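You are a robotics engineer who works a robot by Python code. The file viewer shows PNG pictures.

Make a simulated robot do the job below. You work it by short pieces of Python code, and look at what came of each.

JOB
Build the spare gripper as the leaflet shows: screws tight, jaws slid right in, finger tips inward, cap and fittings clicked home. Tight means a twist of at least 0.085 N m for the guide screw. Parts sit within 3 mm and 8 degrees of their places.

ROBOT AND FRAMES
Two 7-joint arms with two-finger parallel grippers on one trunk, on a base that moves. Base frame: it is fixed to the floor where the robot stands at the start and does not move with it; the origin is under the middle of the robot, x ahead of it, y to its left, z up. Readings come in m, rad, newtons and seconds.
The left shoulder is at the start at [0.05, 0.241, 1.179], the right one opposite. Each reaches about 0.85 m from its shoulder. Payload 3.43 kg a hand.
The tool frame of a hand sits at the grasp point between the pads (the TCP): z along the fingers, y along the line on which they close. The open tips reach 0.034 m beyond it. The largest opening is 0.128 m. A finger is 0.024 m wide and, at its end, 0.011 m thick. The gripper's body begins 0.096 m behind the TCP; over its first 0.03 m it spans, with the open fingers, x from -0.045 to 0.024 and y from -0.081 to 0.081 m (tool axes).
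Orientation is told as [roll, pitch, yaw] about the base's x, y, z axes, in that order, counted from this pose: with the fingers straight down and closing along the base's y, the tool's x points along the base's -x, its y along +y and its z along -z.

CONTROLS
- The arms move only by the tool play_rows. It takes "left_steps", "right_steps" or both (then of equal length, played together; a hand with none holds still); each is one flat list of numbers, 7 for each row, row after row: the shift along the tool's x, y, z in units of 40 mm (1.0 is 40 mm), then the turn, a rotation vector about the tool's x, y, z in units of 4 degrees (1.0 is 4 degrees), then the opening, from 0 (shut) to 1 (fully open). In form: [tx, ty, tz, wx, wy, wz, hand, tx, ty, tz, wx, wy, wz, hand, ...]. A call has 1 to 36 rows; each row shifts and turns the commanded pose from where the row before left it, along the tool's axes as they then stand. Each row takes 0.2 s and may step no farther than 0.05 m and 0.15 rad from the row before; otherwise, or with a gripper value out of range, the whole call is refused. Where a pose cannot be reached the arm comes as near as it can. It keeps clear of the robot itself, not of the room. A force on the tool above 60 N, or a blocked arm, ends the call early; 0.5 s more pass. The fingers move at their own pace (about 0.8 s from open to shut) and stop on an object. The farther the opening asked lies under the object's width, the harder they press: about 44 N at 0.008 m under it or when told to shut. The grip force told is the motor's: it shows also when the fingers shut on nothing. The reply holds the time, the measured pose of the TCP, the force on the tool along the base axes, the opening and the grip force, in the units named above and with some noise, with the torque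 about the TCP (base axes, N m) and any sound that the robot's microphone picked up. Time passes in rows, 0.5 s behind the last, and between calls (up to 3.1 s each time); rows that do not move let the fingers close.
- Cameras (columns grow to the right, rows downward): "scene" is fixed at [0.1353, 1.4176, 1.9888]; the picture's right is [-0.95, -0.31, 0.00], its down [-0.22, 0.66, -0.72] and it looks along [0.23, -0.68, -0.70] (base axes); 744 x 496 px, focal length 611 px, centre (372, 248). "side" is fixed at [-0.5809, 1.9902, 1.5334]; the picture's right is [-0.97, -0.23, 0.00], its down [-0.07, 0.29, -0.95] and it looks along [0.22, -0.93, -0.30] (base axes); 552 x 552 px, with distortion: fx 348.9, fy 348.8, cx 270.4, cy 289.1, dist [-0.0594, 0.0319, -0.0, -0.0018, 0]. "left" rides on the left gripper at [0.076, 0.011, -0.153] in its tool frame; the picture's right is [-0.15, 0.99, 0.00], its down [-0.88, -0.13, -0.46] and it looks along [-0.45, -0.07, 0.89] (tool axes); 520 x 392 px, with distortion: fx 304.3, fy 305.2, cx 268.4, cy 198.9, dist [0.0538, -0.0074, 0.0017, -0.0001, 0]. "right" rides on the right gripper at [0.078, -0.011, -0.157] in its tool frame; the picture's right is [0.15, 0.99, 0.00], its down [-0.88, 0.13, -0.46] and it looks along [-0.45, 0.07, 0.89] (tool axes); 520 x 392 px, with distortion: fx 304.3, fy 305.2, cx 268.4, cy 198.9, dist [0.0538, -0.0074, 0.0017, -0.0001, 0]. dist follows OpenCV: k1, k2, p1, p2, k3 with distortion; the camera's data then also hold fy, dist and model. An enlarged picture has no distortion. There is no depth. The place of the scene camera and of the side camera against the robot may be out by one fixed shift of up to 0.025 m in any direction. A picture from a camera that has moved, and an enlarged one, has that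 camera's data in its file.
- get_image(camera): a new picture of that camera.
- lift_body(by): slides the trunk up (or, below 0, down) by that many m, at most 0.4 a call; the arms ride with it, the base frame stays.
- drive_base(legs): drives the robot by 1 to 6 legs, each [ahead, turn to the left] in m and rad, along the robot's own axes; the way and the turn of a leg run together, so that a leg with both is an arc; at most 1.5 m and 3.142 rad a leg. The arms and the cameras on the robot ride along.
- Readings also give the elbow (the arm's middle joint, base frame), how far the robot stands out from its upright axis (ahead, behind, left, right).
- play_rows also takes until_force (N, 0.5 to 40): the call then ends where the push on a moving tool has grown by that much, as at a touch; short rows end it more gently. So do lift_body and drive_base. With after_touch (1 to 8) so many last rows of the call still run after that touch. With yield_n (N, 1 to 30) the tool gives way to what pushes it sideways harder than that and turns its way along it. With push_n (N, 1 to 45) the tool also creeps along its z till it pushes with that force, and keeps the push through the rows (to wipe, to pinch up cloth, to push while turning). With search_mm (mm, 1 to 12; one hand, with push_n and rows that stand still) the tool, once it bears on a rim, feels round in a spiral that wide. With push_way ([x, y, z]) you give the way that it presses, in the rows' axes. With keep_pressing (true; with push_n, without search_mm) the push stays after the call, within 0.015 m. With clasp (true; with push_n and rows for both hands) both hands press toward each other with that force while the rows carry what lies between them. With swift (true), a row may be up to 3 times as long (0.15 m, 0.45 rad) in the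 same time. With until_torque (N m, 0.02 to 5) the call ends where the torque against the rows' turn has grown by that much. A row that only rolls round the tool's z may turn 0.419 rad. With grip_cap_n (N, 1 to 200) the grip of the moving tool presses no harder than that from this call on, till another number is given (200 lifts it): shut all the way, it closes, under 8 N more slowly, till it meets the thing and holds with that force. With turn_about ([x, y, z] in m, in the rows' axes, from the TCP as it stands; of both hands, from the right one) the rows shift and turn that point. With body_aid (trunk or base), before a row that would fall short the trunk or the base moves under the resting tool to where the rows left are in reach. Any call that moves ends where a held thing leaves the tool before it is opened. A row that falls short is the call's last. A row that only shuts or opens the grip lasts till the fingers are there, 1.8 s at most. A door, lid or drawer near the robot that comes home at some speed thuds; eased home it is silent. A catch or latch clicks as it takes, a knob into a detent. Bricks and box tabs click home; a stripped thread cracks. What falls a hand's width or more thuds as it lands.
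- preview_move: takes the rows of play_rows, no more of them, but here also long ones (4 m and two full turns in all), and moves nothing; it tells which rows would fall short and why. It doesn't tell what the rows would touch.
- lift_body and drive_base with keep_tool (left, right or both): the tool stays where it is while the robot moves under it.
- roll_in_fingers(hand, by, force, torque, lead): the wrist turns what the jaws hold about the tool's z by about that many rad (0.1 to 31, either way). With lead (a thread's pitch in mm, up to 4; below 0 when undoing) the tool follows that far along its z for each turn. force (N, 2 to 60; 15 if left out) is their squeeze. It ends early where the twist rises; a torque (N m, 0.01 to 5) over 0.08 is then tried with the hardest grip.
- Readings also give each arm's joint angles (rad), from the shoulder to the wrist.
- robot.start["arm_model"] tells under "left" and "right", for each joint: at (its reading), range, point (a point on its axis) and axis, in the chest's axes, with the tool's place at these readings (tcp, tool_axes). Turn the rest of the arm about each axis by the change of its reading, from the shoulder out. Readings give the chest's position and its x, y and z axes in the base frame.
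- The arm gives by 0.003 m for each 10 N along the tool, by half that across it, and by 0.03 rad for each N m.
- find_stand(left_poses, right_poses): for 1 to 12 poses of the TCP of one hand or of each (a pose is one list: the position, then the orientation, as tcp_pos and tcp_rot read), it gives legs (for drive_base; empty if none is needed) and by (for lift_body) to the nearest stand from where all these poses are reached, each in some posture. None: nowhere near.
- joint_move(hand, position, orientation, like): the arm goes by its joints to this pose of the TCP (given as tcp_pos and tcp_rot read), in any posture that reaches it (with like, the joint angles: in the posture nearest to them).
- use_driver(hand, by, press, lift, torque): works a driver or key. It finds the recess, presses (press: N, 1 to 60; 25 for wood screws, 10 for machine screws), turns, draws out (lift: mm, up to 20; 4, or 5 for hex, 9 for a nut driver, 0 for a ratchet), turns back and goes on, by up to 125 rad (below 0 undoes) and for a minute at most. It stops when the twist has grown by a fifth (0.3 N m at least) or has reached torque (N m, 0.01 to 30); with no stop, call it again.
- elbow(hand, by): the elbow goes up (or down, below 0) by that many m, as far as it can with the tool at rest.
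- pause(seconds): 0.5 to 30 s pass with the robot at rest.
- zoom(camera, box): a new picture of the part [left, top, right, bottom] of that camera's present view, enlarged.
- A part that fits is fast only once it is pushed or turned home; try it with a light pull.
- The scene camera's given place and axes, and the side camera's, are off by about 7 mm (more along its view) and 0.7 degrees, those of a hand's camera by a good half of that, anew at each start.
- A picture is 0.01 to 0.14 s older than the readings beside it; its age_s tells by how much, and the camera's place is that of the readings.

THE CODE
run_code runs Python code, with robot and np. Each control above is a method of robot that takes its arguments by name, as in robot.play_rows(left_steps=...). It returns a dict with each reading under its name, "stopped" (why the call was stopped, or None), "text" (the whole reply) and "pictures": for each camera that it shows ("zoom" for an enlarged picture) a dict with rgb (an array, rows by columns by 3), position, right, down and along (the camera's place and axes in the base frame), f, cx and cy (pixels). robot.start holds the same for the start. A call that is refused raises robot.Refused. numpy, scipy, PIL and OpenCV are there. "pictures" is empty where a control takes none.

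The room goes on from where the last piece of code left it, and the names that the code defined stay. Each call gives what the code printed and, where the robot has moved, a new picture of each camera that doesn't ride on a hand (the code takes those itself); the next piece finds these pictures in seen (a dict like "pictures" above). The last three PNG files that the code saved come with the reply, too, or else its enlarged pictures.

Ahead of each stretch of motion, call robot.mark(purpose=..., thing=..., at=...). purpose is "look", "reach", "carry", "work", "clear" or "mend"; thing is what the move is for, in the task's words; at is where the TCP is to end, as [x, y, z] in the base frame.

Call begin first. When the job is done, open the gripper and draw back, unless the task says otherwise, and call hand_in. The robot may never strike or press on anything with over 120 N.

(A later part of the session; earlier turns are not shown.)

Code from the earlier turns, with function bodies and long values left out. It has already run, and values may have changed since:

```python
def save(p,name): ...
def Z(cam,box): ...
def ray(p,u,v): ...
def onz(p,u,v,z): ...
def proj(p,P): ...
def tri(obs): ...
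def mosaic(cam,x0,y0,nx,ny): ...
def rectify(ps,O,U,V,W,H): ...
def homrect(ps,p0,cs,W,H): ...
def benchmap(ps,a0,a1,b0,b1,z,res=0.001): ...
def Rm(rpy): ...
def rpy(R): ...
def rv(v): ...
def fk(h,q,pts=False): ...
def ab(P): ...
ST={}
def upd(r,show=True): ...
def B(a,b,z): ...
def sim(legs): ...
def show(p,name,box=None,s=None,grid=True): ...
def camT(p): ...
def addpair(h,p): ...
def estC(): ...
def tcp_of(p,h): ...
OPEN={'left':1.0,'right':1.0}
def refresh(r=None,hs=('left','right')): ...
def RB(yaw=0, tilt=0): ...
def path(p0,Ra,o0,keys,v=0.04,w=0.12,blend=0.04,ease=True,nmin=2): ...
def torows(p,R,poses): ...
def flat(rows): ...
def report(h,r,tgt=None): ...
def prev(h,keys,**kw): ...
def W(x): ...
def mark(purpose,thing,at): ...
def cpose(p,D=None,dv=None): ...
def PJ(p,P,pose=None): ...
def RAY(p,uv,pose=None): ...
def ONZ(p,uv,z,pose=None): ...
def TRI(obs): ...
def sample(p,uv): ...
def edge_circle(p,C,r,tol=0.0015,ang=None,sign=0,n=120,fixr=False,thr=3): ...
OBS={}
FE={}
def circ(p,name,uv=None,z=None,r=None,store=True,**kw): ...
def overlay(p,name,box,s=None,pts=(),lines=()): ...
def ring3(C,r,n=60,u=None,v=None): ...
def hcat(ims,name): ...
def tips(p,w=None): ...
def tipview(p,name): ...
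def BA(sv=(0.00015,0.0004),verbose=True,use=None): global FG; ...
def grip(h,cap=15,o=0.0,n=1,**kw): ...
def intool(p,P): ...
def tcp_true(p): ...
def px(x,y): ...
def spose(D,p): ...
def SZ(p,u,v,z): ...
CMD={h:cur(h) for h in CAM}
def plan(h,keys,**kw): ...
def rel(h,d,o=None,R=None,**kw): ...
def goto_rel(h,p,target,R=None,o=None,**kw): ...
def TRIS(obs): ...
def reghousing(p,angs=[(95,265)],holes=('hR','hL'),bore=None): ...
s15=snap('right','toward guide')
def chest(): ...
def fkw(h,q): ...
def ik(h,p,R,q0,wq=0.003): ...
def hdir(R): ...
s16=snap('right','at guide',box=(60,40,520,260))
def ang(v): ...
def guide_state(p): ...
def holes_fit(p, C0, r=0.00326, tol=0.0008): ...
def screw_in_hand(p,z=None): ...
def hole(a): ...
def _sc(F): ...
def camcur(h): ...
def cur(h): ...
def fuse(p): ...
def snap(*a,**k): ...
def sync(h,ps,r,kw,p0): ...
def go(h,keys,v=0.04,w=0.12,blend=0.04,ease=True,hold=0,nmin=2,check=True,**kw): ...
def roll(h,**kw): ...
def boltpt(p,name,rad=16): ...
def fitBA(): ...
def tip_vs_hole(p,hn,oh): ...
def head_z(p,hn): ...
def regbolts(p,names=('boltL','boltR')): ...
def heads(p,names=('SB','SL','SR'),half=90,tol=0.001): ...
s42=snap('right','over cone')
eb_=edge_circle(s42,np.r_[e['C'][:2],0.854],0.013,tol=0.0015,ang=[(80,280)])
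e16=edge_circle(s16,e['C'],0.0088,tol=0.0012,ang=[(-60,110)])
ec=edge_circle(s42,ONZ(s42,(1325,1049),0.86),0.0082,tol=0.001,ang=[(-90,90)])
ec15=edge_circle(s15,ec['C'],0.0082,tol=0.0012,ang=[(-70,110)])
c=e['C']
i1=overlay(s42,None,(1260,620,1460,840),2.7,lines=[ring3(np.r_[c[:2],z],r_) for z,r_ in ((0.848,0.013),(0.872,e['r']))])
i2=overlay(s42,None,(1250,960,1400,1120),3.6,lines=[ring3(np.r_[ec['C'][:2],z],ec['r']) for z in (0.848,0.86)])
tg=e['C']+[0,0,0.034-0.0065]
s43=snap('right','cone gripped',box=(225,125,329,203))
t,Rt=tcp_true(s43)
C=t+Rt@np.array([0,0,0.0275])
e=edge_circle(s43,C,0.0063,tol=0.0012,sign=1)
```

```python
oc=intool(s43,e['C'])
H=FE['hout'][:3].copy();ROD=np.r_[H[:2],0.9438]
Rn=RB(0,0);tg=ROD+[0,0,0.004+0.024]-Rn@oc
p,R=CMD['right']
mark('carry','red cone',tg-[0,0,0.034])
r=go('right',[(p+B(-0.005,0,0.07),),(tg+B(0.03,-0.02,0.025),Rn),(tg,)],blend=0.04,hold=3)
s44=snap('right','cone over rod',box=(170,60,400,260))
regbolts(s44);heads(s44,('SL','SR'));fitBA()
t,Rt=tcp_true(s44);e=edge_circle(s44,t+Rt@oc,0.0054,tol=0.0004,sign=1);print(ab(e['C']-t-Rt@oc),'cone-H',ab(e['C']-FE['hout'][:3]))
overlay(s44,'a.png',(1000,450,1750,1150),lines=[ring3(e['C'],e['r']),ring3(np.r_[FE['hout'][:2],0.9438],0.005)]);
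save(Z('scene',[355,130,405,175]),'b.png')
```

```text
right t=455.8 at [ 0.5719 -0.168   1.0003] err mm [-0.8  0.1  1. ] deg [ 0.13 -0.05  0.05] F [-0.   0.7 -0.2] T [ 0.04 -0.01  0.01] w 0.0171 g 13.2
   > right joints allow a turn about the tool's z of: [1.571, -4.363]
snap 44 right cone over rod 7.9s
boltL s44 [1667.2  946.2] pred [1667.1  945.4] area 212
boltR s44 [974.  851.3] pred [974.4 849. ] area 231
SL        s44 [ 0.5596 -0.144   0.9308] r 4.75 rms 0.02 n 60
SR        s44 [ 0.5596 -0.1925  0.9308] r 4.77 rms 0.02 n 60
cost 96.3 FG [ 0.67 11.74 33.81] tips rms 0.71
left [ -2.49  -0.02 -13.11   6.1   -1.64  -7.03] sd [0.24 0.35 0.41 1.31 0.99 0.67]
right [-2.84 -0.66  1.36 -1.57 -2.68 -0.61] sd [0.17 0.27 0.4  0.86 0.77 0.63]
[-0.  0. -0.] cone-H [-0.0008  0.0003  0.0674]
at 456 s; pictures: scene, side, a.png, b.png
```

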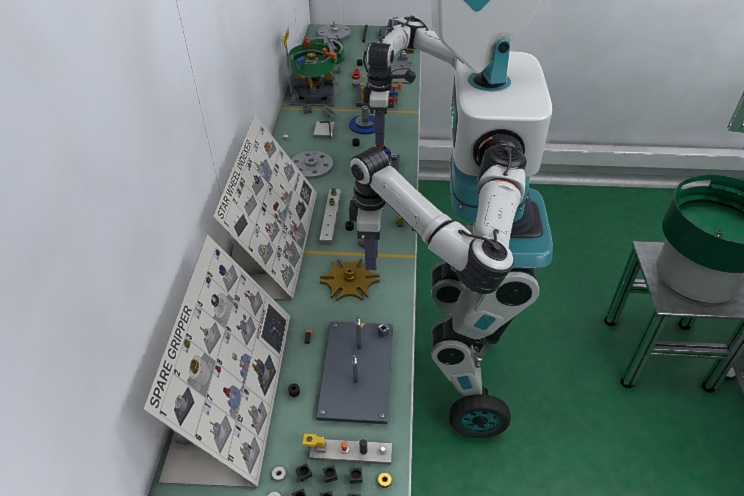

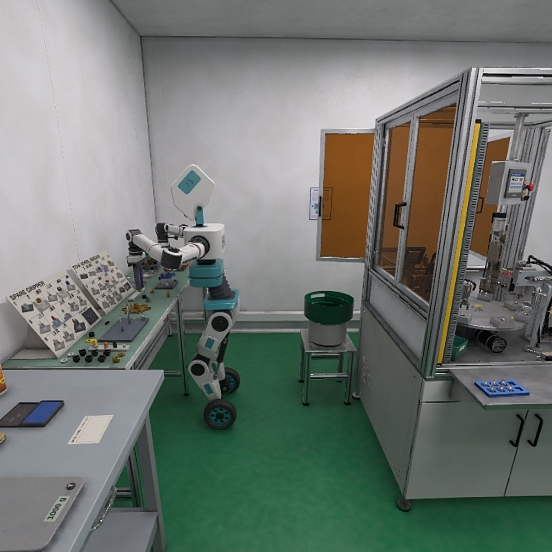

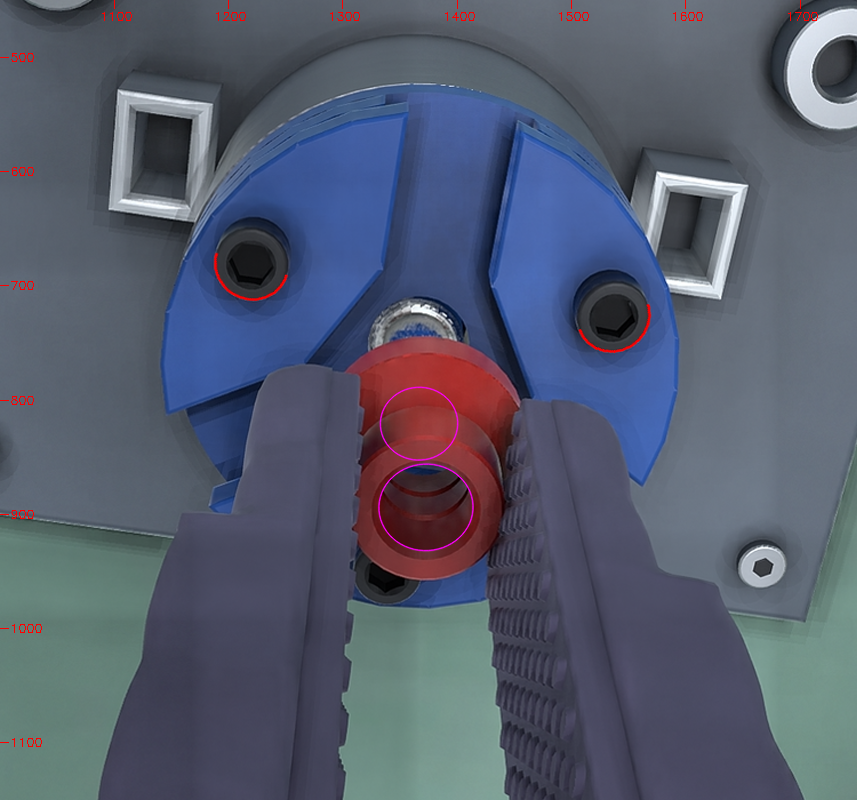

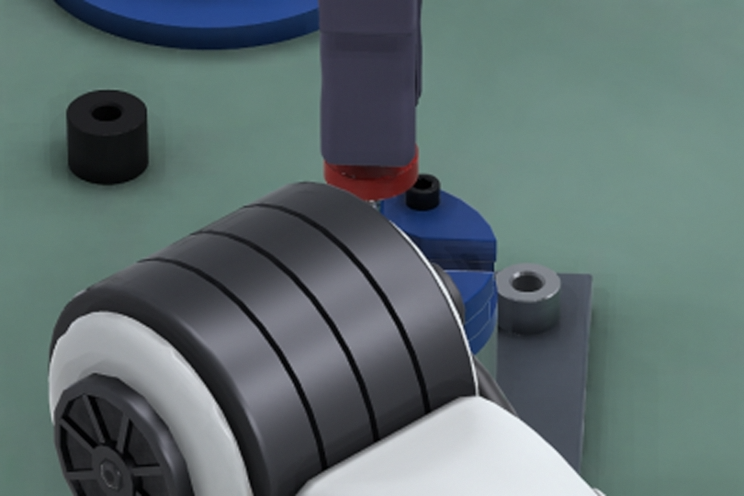

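```python
p,R=CMD['right'];dd=B(0.0008,-0.0003,0)
mark('carry','red cone',p+[0,0,-0.0335])
r=go('right',[(p+dd+[0,0,-0.002],),(p+dd+[0,0,-0.0335],)],v=0.004,blend=0.0005,until_force=4)
if not r['stopped']:
    mark('clear','red cone',p+[0,0,0.01])
    r=grip('right',15,o=W(0.03))
s45=snap('right','cone released',box=(170,60,400,260))
regbolts(s45);heads(s45,('SL','SR'),half=60);fitBA()
for z in (0.934,0.936,0.938):
    e=edge_circle(s45,np.r_[FE['hout'][:2],z],0.009,tol=0.0012,ang=[(100,260)]);print(z,ab(e['C']-FE['hout'][:3]),e['r'],e['rms'])
overlay(s45,'a.png',(1100,550,1650,1150),lines=[ring3(np.r_[FE['hout'][:2],0.9353],0.009),ring3(np.r_[FE['hout'][:2],0.9438],0.005)]);
```

```text
right t=458.4 at [ 0.5738 -0.1683  0.9665] err mm [0.4 0.1 0.4] deg [ 0.1   0.01 -0.03] F [ 0.2  0.4 -0.5] T [-0.02  0.01  0.02] w 0.0171 g 13.2
   > right joints allow a turn about the tool's z of: [1.571, -4.363]
right t=459.2 at [ 0.5737 -0.1683  0.9664] F [ 0.2  0.  -0.2] T [0.01 0.02 0.01] w 0.0302 g 0.1
   > right joints allow a turn about the tool's z of: [1.571, -4.363]
snap 45 right cone released 7.6s
boltL s45 [1693.6 1017.7] pred [1704.6 1014. ] area 512
boltR s45 [936.5 912.7] pred [936.7 910.3] area 267
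SL        s45 [ 0.56   -0.144   0.9308] r 4.63 rms 0.04 n 20
SR        s45 [ 0.5603 -0.193   0.9308] r 4.11 rms 0.01 n 16
cost 97.8 FG [ 0.68 11.74 33.83] tips rms 0.71
left [ -2.49  -0.02 -13.12   6.07  -1.67  -7.02] sd [0.24 0.35 0.41 1.3  0.99 0.67]
right [-2.83 -0.65  1.34 -1.54 -2.77 -0.6 ] sd [0.17 0.27 0.39 0.86 0.76 0.63]
0.934 [0.0007 0.0001 0.0287] 0.008999355253687533 0.028836859369135
0.936 [-0.0001 -0.      0.0307] 0.008899033577065745 0.02206584235264222
0.938 [-0.001  -0.0002  0.0327] 0.008802606488612374 0.02115308514120037
at 459 s; pictures: scene, side, a.png
```

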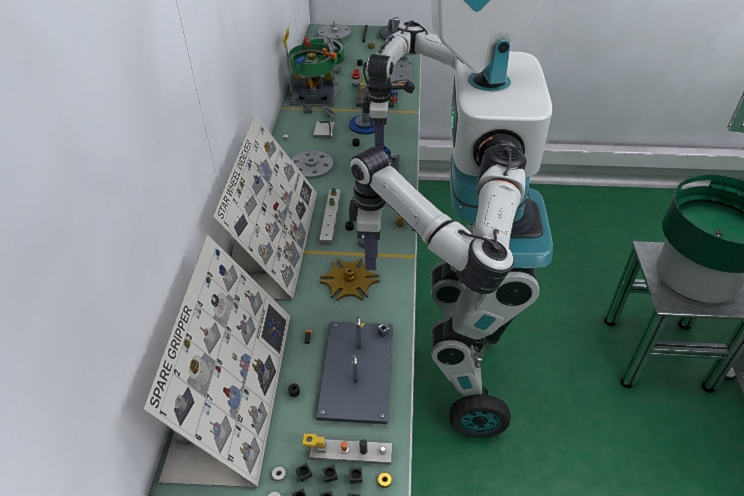

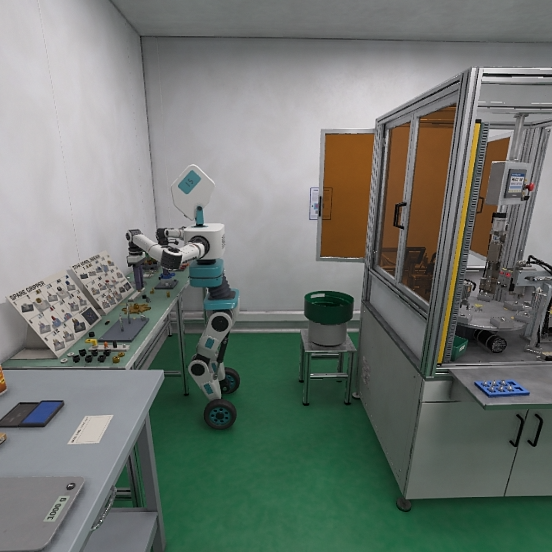

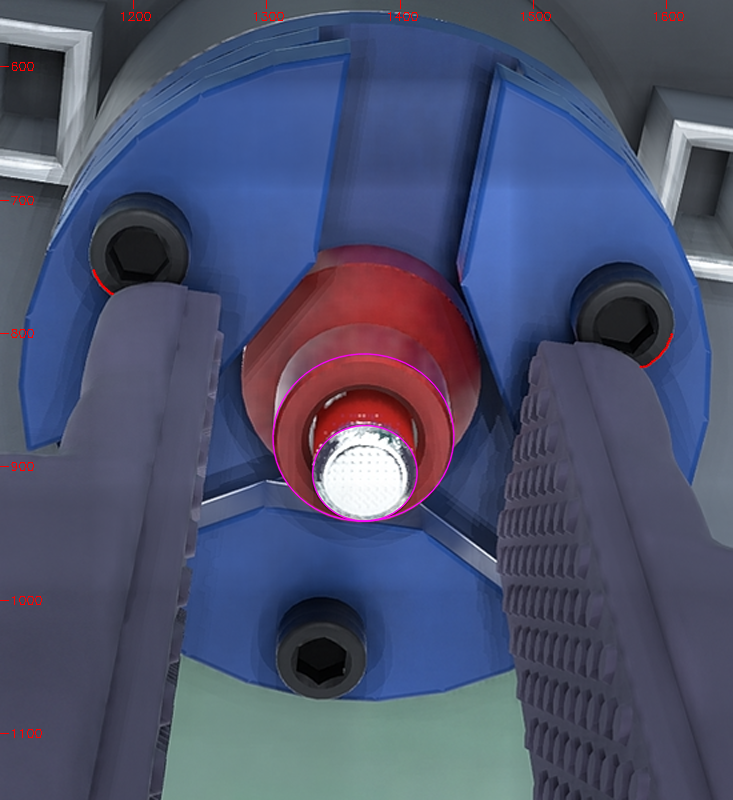

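```python
OBS.pop(('SL',45));OBS.pop(('SR',45));heads(s45,('SB',));fitBA()
CAP=B(0.8952,-0.3379,0.848)
Rc_=RB(0,12)
tipc=CAP+[0,0,0.0055]+0.001*hdir(Rc_);tgC=tipc-Rc_[:,2]*0.034
p,R=CMD['right']
mark('reach','white cap',tgC)
r=go('right',[(p+[0,0,0.04],),(tgC-Rc_[:,2]*0.09+B(-0.01,0.01,0),Rc_,W(0.032)),(tgC-Rc_[:,2]*0.028,)],blend=0.035,hold=2)
print(ST['right_joint angles'])
s46=snap('right','over cap',box=(200,90,520,250))
ec=edge_circle(s46,CAP+[0,0,0.012],0.0085,tol=0.002,ang=[(-90,90)],sign=-1);print('cap',ab(ec['C']),ec['r'],ec['rms'],intool(s46,ec['C']))
overlay(s46,'a.png',(1000,450,2600,1250),lines=[ring3(ec['C'],ec['r']),ring3(ec['C']-[0,0,0.012],ec['r'])]);
```

```text
SB        s45 [ 0.6017 -0.1683  0.9308] r 4.66 rms 0.05 n 52
cost 98.1 FG [ 0.68 11.74 33.83] tips rms 0.71
left [ -2.49  -0.01 -13.12   6.09  -1.66  -7.02] sd [0.24 0.35 0.41 1.3  0.99 0.67]
right [-2.83 -0.65  1.35 -1.52 -2.76 -0.6 ] sd [0.17 0.27 0.4  0.86 0.77 0.63]
right t=462.3 at [ 0.8821 -0.3372  0.9166] err mm [-1.2  0.7  2.5] deg [-0.06 -0.01  0.25] F [-0.7 -0.6 -0.4] T [-0.01  0.   -0.01] w 0.0313 g 0.1
   > right joints allow a turn about the tool's z of: [2.793, -3.142]
[1.408, 0.637, -1.328, 0.927, 1.321, -1.407, 0.272]
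snap 46 right over cap 10.1s
cap [ 0.8954 -0.3369  0.86  ] 0.008515534479692246 0.02224203579137987 [-0.00118  0.00028  0.05816]
at 462 s; pictures: scene, side, a.png
```

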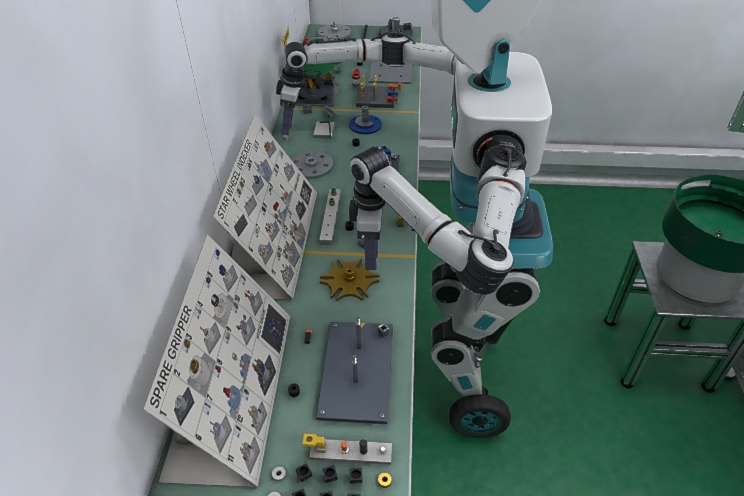

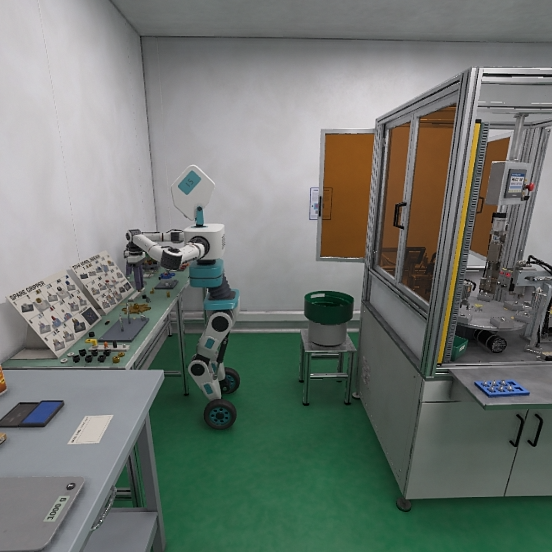

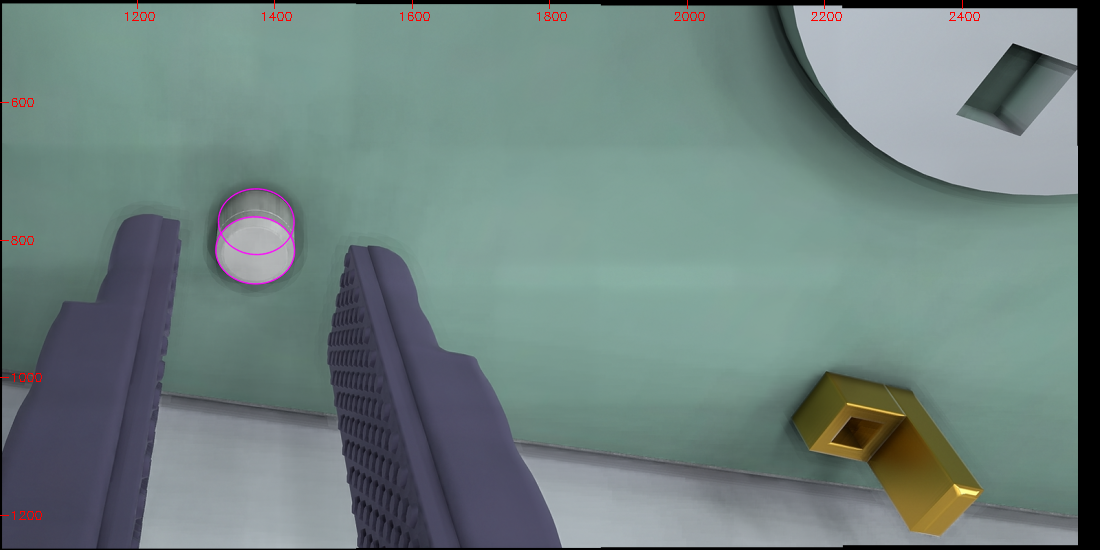

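```python
tipc=ec['C']+[0,0,-0.012+0.0055]+0.001*hdir(Rc_);tgC=tipc-Rc_[:,2]*0.034
r=goto_rel('right',s46,tgC,R=Rc_,v=0.012,hold=1)
r=grip('right',40)
s47=snap('right','cap gripped',box=(225,125,329,203))
t,Rt=tcp_true(s47)
e=edge_circle(s47,ec['C'],0.0085,tol=0.002,ang=[(-55,55)],sign=-1,fixr=True);print(ab(e['C']),intool(s47,e['C']),e['r'],e['rms'])
overlay(s47,'a.png',(1200,700,1550,1000),lines=[ring3(e['C'],e['r']),ring3(e['C']-[0,0,0.012],0.0085)]);
```

```text
right t=463.6 at [ 0.8903 -0.338   0.8862] err mm [ 0.  -0.6  1.7] deg [-0.09  0.05  0.26] F [-0.5 -0.3  2.7] T [0.06 0.05 0.02] w 0.0312 g 0.0
   > right joints allow a turn about the tool's z of: [2.793, -3.142]
right t=464.4 at [ 0.8904 -0.3377  0.8862] F [-1.1  0.2  2.4] T [ 0.    0.02 -0.02] w 0.0153 g 43.7
   > right joints allow a turn about the tool's z of: [2.793, -3.142]
snap 47 right cap gripped 1.2s
[ 0.8958 -0.3377  0.86  ] [0.00017 0.00006 0.02674] 0.0085 0.02762307666681434
at 464 s; pictures: scene, side, a.png
```

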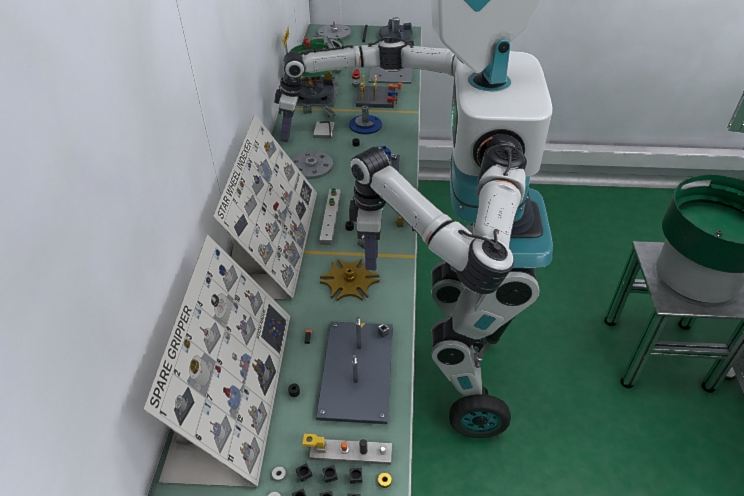

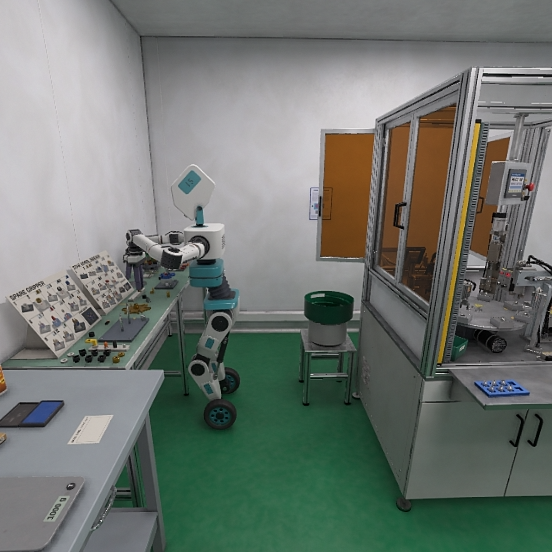

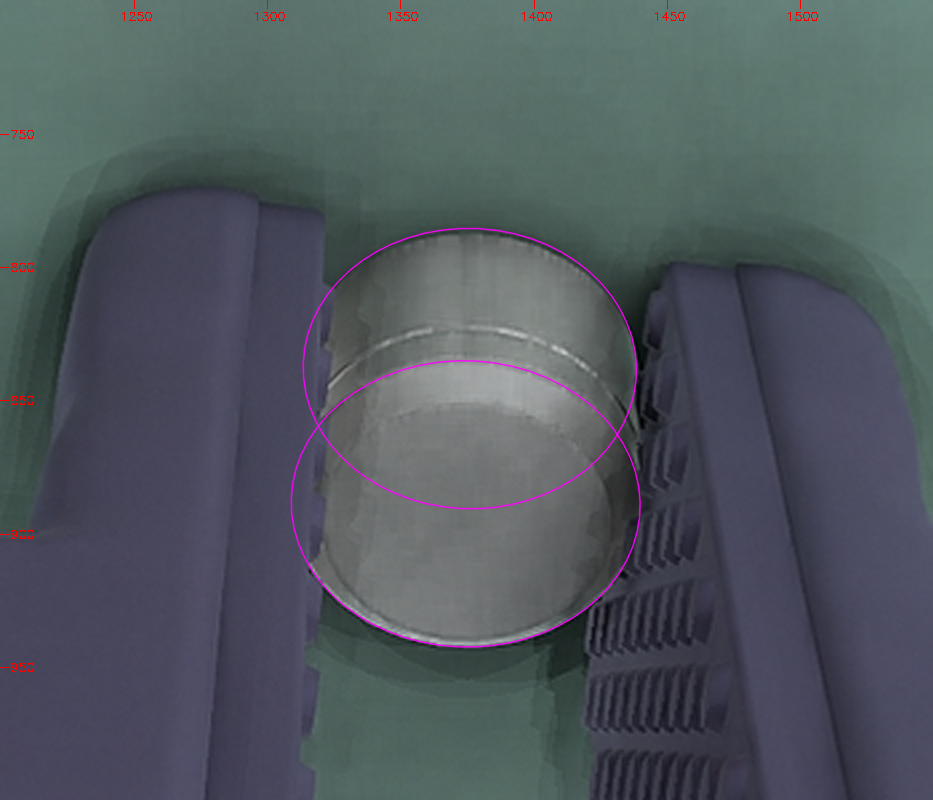

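```python
ZB=0.85
ocap=intool(s47,e['C']);t47,R47=tcp_true(s47);cup=R47.T@np.array([0,0,1.])
Rn=R47.copy();tg=ROD+[0,0,0.004+0.012]-Rn@ocap
p,R=CMD['right']
mark('carry','white cap',tg-[0,0,0.0125])
r=go('right',[(p+B(-0.012,0,0.07),),(tg+B(0.03,-0.02,0.025),Rn),(tg,)],blend=0.04,hold=3)
s48=snap('right','cap over rod',box=(170,60,400,260))
regbolts(s48);heads(s48,('SL','SR'));fitBA()
t,Rt=tcp_true(s48);e=edge_circle(s48,t+Rt@ocap,0.0085,tol=0.0005,ang=[(-55,55)],fixr=True);print(ab(e['C']-t-Rt@ocap),'cap-H',ab(e['C']-FE['hout'][:3]))
overlay(s48,'a.png',(1000,450,1750,1150),lines=[ring3(e['C'],e['r']),ring3(e['C']-[0,0,0.012],e['r']),ring3(np.r_[FE['hout'][:2],0.9438],0.005)]);
zz=Z('scene',[366,136,394,160]);save(zz,'b.png')
zs2=Z('side',[158,270,178,290]);save(zs2,'c.png')
```

```text
right t=467.7 at [ 0.5697 -0.1675  0.9861] err mm [1.6 0.7 0.2] deg [-0.05  0.    0.04] F [ 0.3 -0.4 -0.8] T [-0.03  0.02  0.  ] w 0.0152 g 43.8
   > right joints allow a turn about the tool's z of: [1.571, -4.363]
snap 48 right cap over rod 9.5s
boltL s48 [1700.3  855.4] pred [1701.4  852.7] area 220
boltR s48 [972. 750.] pred [971.7 746.1] area 229
SL        s48 [ 0.5602 -0.1439  0.9308] r 4.71 rms 0.02 n 60
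SR        s48 [ 0.5601 -0.1923  0.9308] r 4.72 rms 0.02 n 60
cost 100.7 FG [ 0.68 11.74 33.79] tips rms 0.71
left [ -2.5    0.01 -13.19   5.98  -1.68  -6.96] sd [0.23 0.35 0.4  1.29 0.99 0.66]
right [-2.78 -0.63  1.27 -1.5  -2.81 -0.57] sd [0.17 0.27 0.39 0.86 0.75 0.62]
[-0. -0.  0.] cap-H [0.001  0.0006 0.0547]
at 468 s; pictures: scene, side, a.png, b.png, c.png
```

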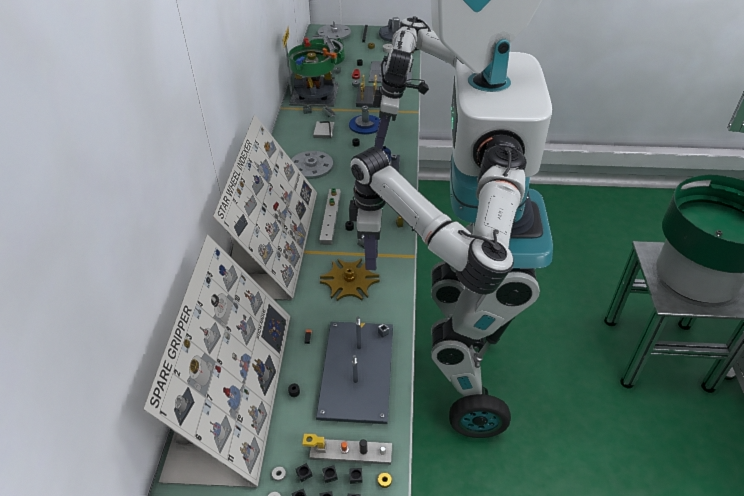

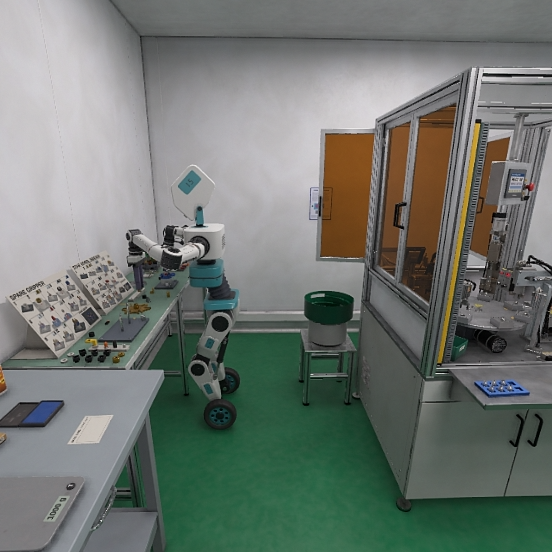

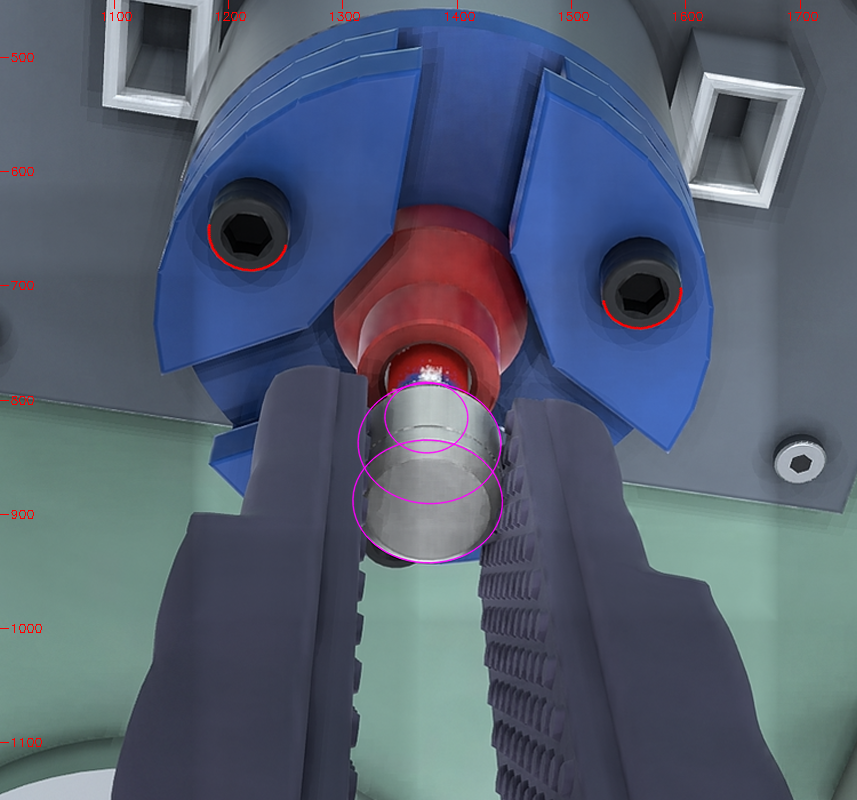

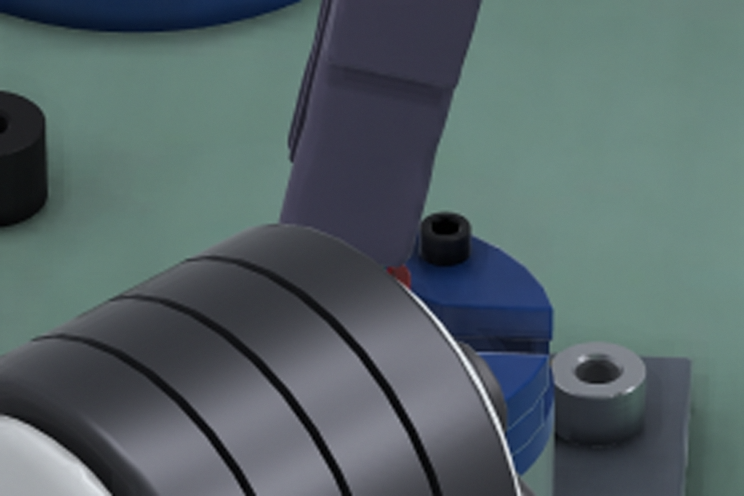

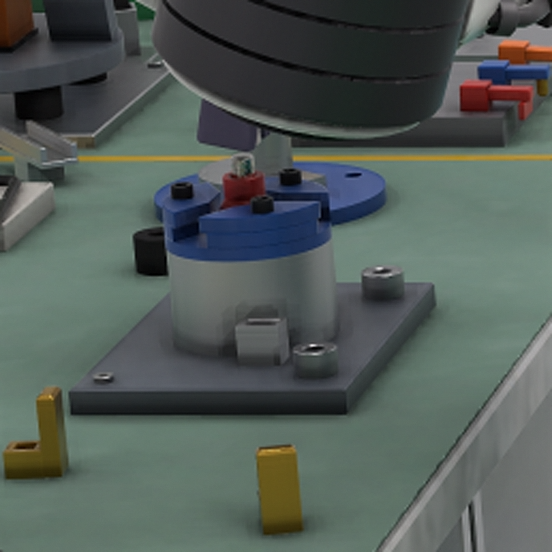

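```python
p,R=CMD['right'];dd=B(-0.0007,-0.00055,0);z0=cur('right')[0][2]
mark('work','white cap',p+[0,0,-0.013])
r=go('right',[(p+dd+[0,0,-0.001],),(p+dd+[0,0,-0.016],)],v=0.0015,blend=0.0003,until_force=6)
print('sank',z0-cur('right')[0][2])
s49=snap('right','cap touch',box=(170,60,400,260))
regbolts(s49);heads(s49,('SL','SR'),half=50);fitBA()
t,Rt=tcp_true(s49);e=edge_circle(s49,t+Rt@ocap,0.0085,tol=0.001,ang=[(-55,55)],fixr=True);print(ab(e['C']-t-Rt@ocap),'cap-H',ab(e['C']-FE['hout'][:3]))
overlay(s49,'a.png',(1100,600,1650,1100),lines=[ring3(e['C'],e['r']),ring3(e['C']-[0,0,0.012],e['r'])]);
```

```text
right t=470.9 at [ 0.568  -0.1679  0.9733] err mm [0.3 0.7 3.3] deg [ 0.18 -0.47  0.04] F [2.5 0.8 1.1] T [-0.01 -0.07  0.  ] w 0.0152 g 43.9
   > right joints allow a turn about the tool's z of: [1.571, -4.538]
   > stopped in row 13 (right hand): the force on the tool changed by as much as was asked; the commanded pose now lies on the row's line, as far along as the tool got
   STOPPED stopped in row 13 (right hand): the force on the tool changed by as much as was asked; the commanded pose now lies on the row's line, as far along as the tool got
sank 0.01281790022400886
snap 49 right cap touch 10.0s
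boltL s49 [1709.   891.5] pred [1708.8  891. ] area 221
boltR s49 [957.4 784.8] pred [956.1 784.2] area 245
SL        s49 [ 0.5597 -0.1441  0.9309] r 4.71 rms 0.02 n 34
SR        s49 [ 0.5596 -0.1925  0.9309] r 4.70 rms 0.02 n 34
cost 102.9 FG [ 0.68 11.74 33.79] tips rms 0.71
left [ -2.51   0.02 -13.22   5.97  -1.64  -6.99] sd [0.23 0.34 0.4  1.28 0.98 0.66]
right [-2.74 -0.61  1.24 -1.53 -3.03 -0.69] sd [0.17 0.27 0.39 0.85 0.74 0.62]
[ 0.0001  0.     -0.    ] cap-H [0.     0.0006 0.0419]
at 471 s; pictures: scene, side, a.png
```

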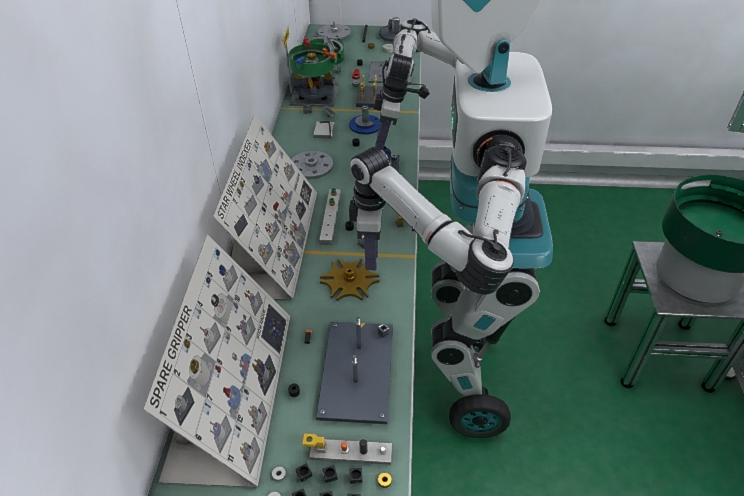

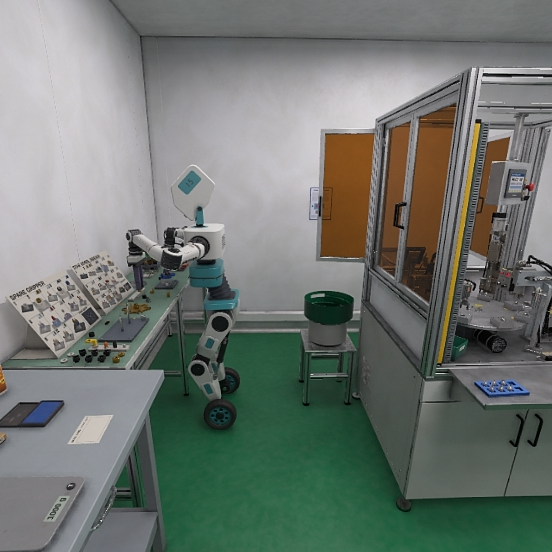

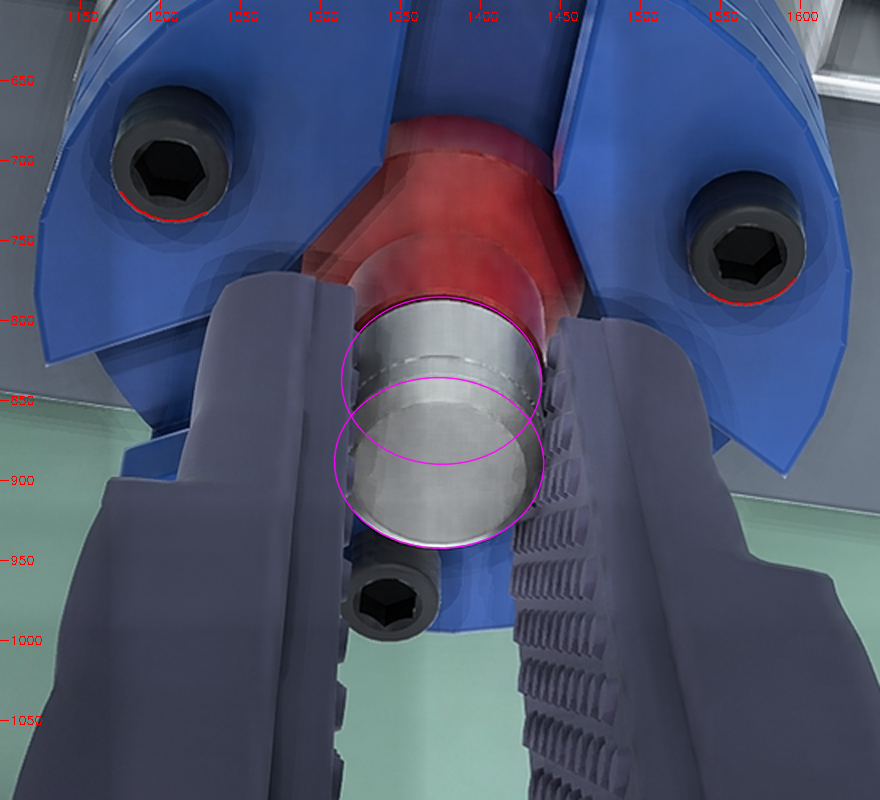

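```python
print(r['text'])
def press(h,n,way=(0,0,-1),rows=5,**kw):
    p,R=CMD[h];z0=cur(h)[0]
    r=upd(robot.play_rows(**{h+'_steps':flat([[0]*6+[OPEN[h]]]*rows)},push_n=n,push_way=(R.T@np.array(way,float)).tolist(),**kw));refresh(r);report(h,r)
    print('moved mm',np.round(ab(cur(h)[0]-z0)*1000,1),'mean force',ab(r[h+'_mean force']) if h+'_mean force' in r else None);CMD[h]=(cur(h)[0],R);return r
r=press('right',20)
print(r['text'])
```

```text
time_s: 470.9
left_tcp_pos: [0.4498, 0.4955, 1.0308]
left_tcp_rot: [0.0, 0.001, 0.246]
left_wrist_force: [0.3, 0.6, -0.1]
left_ft_torque: [-0.04, -0.02, 0.01]
left_gripper_width: 0.0299
left_finger_force: 0.0
left_joint angles: [1.681, 1.442, -1.361, 2.187, -1.37, 1.822, -2.375]
left_elbow: [0.1885, 0.6219, 1.1901]
right_tcp_pos: [0.5922, -0.0216, 0.974]
right_tcp_rot: [0.0, -0.219, 0.254]
right_wrist_force: [2.2, 1.4, 1.1]
right_ft_torque: [0.01, -0.07, 0.0]
right_gripper_width: 0.0152
right_finger_force: 43.9
right_joint angles: [1.438, 0.904, -1.316, 2.447, 1.412, -1.717, 1.501]
right_elbow: [0.5872, -0.3271, 1.1561]
right joints allow a turn about the tool's z of: [1.571, -4.538]
trunk travel left (down, up): [-0.349, 0.052]
robot x, y, heading: [0.221, 0.0622, 0.257]
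stands out: [0.378, 0.28, 0.61, 0.537]
chest position: [0.2216, 0.0669, 1.1768]
chest axes: [[0.9682, 0.2502, -0.0001], [-0.2502, 0.9682, 0.0], [0.0001, 0.0001, 1.0]]
stopped in row 13 (right hand): the force on the tool changed by as much as was asked; the commanded pose now lies on the row's line, as far along as the tool got
right t=472.1 at [ 0.5689 -0.1677  0.9721] F [ 2.6 -1.9 20.4] T [-0.03 -0.14 -0.01] w 0.0152 g 44.0
   > right joints allow a turn about the tool's z of: [1.571, -4.538]
   > heard: snap
moved mm [ 0.9  0.2 -1.2] mean force [ 2.5828 -1.5614 15.38  ]
time_s: 472.1
left_tcp_pos: [0.4494, 0.4958, 1.0303]
left_tcp_rot: [0.0, 0.001, 0.246]
left_wrist_force: [0.7, -1.0, -0.1]
left_mean force: [-0.11, -0.14, 0.13]
left_ft_torque: [0.02, -0.01, 0.01]
left_gripper_width: 0.0299
left_finger_force: 0.0
left_joint angles: [1.679, 1.442, -1.361, 2.187, -1.37, 1.822, -2.375]
left_elbow: [0.1885, 0.6219, 1.1901]
right_tcp_pos: [0.5931, -0.021, 0.9723]
right_tcp_rot: [0.001, -0.225, 0.251]
right_wrist_force: [3.0, -1.2, 20.4]
right_mean force: [2.89, -0.87, 15.38]
right_ft_torque: [0.0, -0.14, -0.01]
right_gripper_width: 0.0152
right_finger_force: 44.0
right_joint angles: [1.431, 0.906, -1.319, 2.445, 1.4, -1.716, 1.501]
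right_elbow: [0.5877, -0.3287, 1.1533]
right joints allow a turn about the tool's z of: [1.571, -4.538]
trunk travel left (down, up): [-0.349, 0.052]
robot x, y, heading: [0.221, 0.0622, 0.257]
stands out: [0.377, 0.28, 0.61, 0.537]
chest position: [0.2211, 0.0669, 1.178]
chest axes: [[0.9682, 0.2502, 0.0008], [-0.2502, 0.9682, -0.0004], [-0.0009, 0.0002, 1.0]]
heard: snap
at 472 s; pictures: scene, side
```

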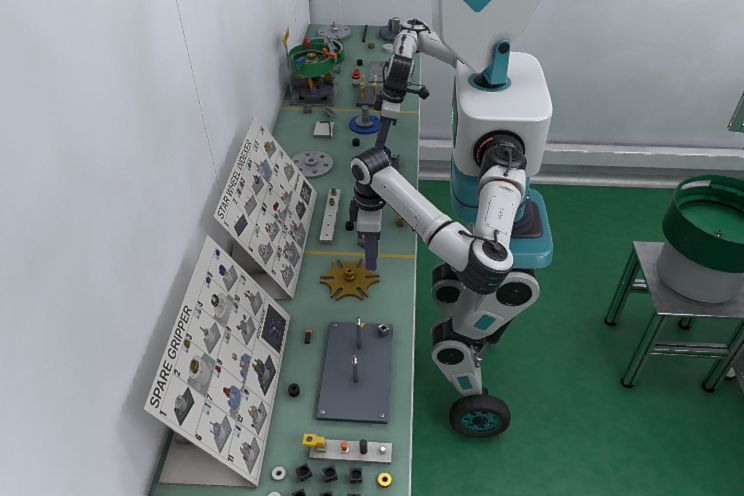

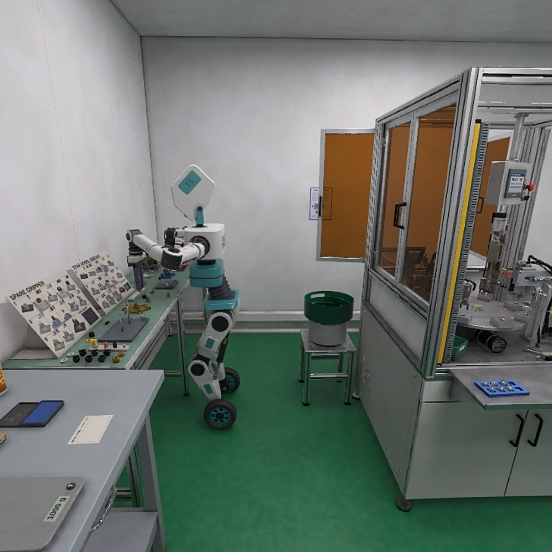

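```python
r=upd(robot.pause(seconds=0.5));refresh(r);report('right',r);print(ab(r['right_mean force']))
```

```text
right t=472.6 at [ 0.5689 -0.1677  0.9721] F [ 2.1 -1.5 19.4] T [-0.02 -0.1   0.01] w 0.0152 g 44.3
[ 2.7071 -1.4797 19.5   ]
at 473 s; pictures: scene, side
```

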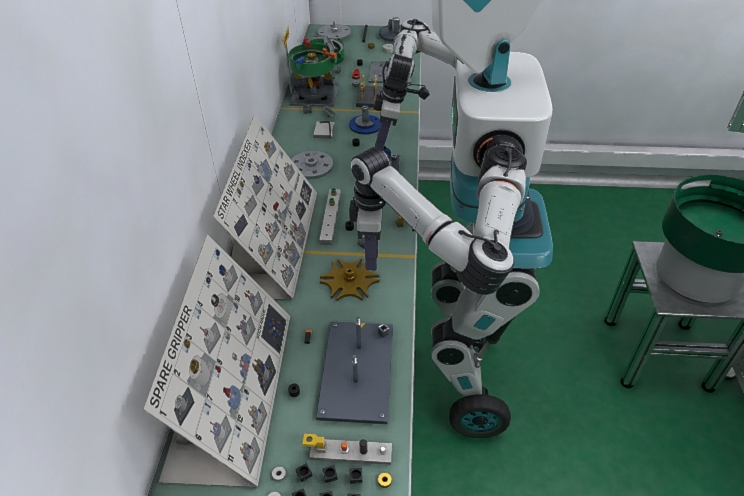

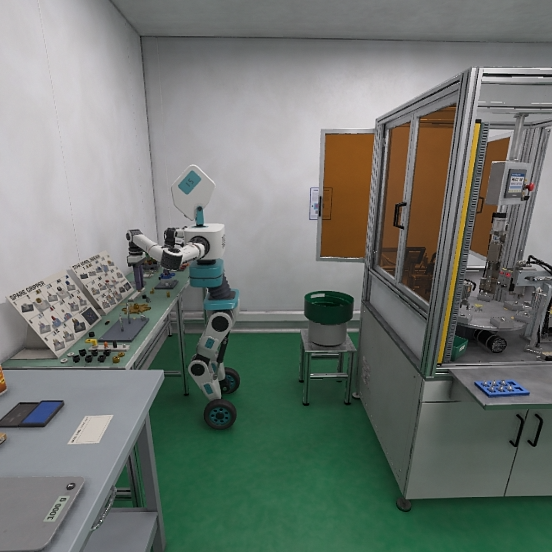

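```python
def raw(h,dlist,o=None,**kw):
    # straight relative rows (base-frame shifts) from the commanded pose
    R=CMD[h][1];o=OPEN[h] if o is None else o
    rows=[list(R.T@np.array(d,float)/0.04)+[0,0,0,o] for d in dlist];z0=cur(h)[0]
    r=upd(robot.play_rows(**{h+'_steps':flat(rows)},**kw));OPEN[h]=o;refresh(r);report(h,r)
    print('moved mm',np.round(ab(cur(h)[0]-z0)*1000,1),'mean force',ab(r[h+'_mean force']) if h+'_mean force' in r else None);CMD[h]=(cur(h)[0],R);return r
p,R=CMD['right']
mark('work','white cap',p+[0,0,0.003])
r=raw('right',[[0,0,0.0015]]*6+[[0,0,0]]*2,until_force=23)
s50=snap('right','cap pulled',box=(220,115,330,220))
show(s50,'a.png',(1100,600,1650,1100));
```

```text
right t=474.3 at [ 0.5685 -0.168   0.9719] F [4.8 0.6 0. ] T [ 0.01 -0.24 -0.01] w 0.0152 g 44.0
   > right joints allow a turn about the tool's z of: [1.571, -4.538]
moved mm [-0.4 -0.3 -0.2] mean force [ 3.856  -0.0609  0.49  ]
snap 50 right cap pulled 3.9s
at 474 s; pictures: scene, side, a.png
```

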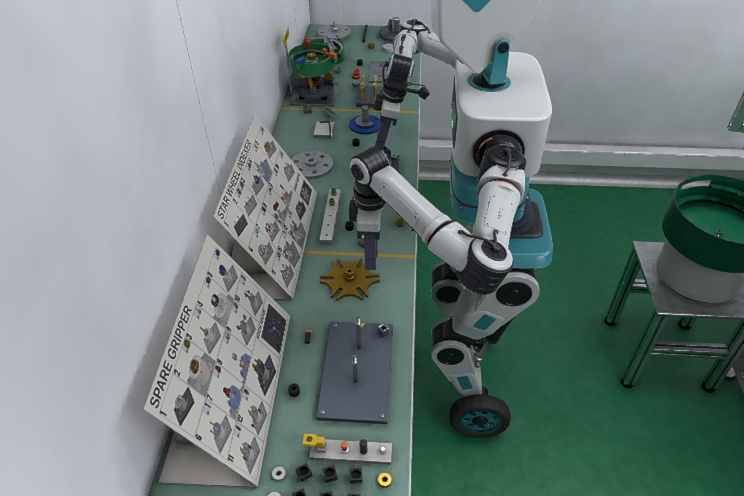

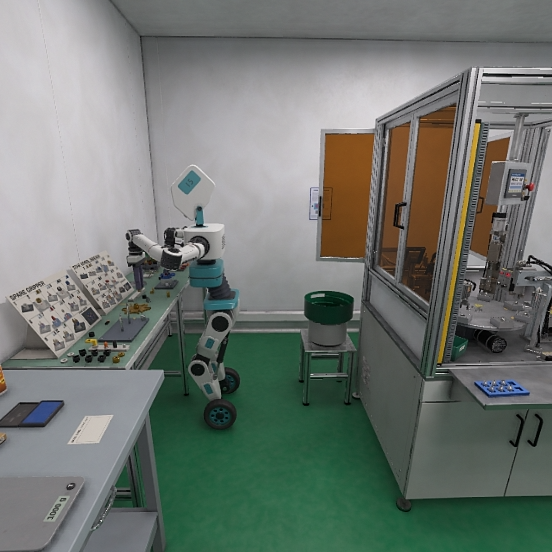

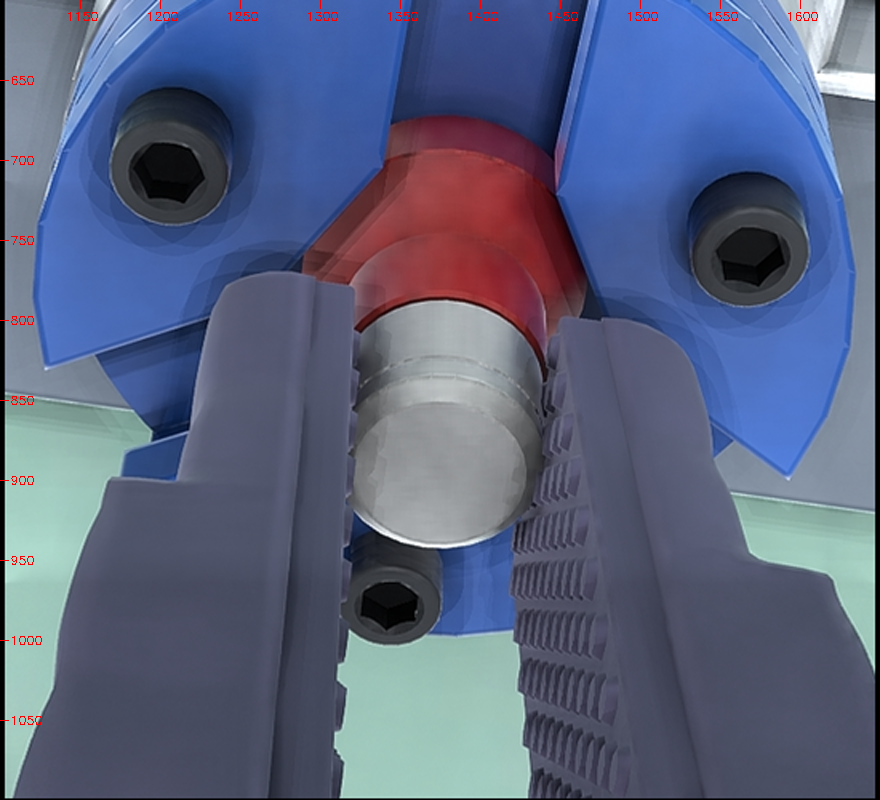

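```python
r=raw('right',[[0,0,0.001]]*2+[[0,0,0]]*3,until_force=5)
s51=snap('right','cap pulled',box=(220,115,330,220))
show(s51,'a.png',(1100,600,1650,1100));
```

```text
right t=475.5 at [ 0.5682 -0.168   0.973 ] F [ 4.2  1.2 -3.8] T [ 0.03 -0.12 -0.03] w 0.0152 g 44.3
   > right joints allow a turn about the tool's z of: [1.571, -4.538]
moved mm [-0.3  0.   1.1] mean force [ 3.2974  0.5781 -4.06  ]
snap 51 right cap pulled 4.0s
at 476 s; pictures: scene, side, a.png
```

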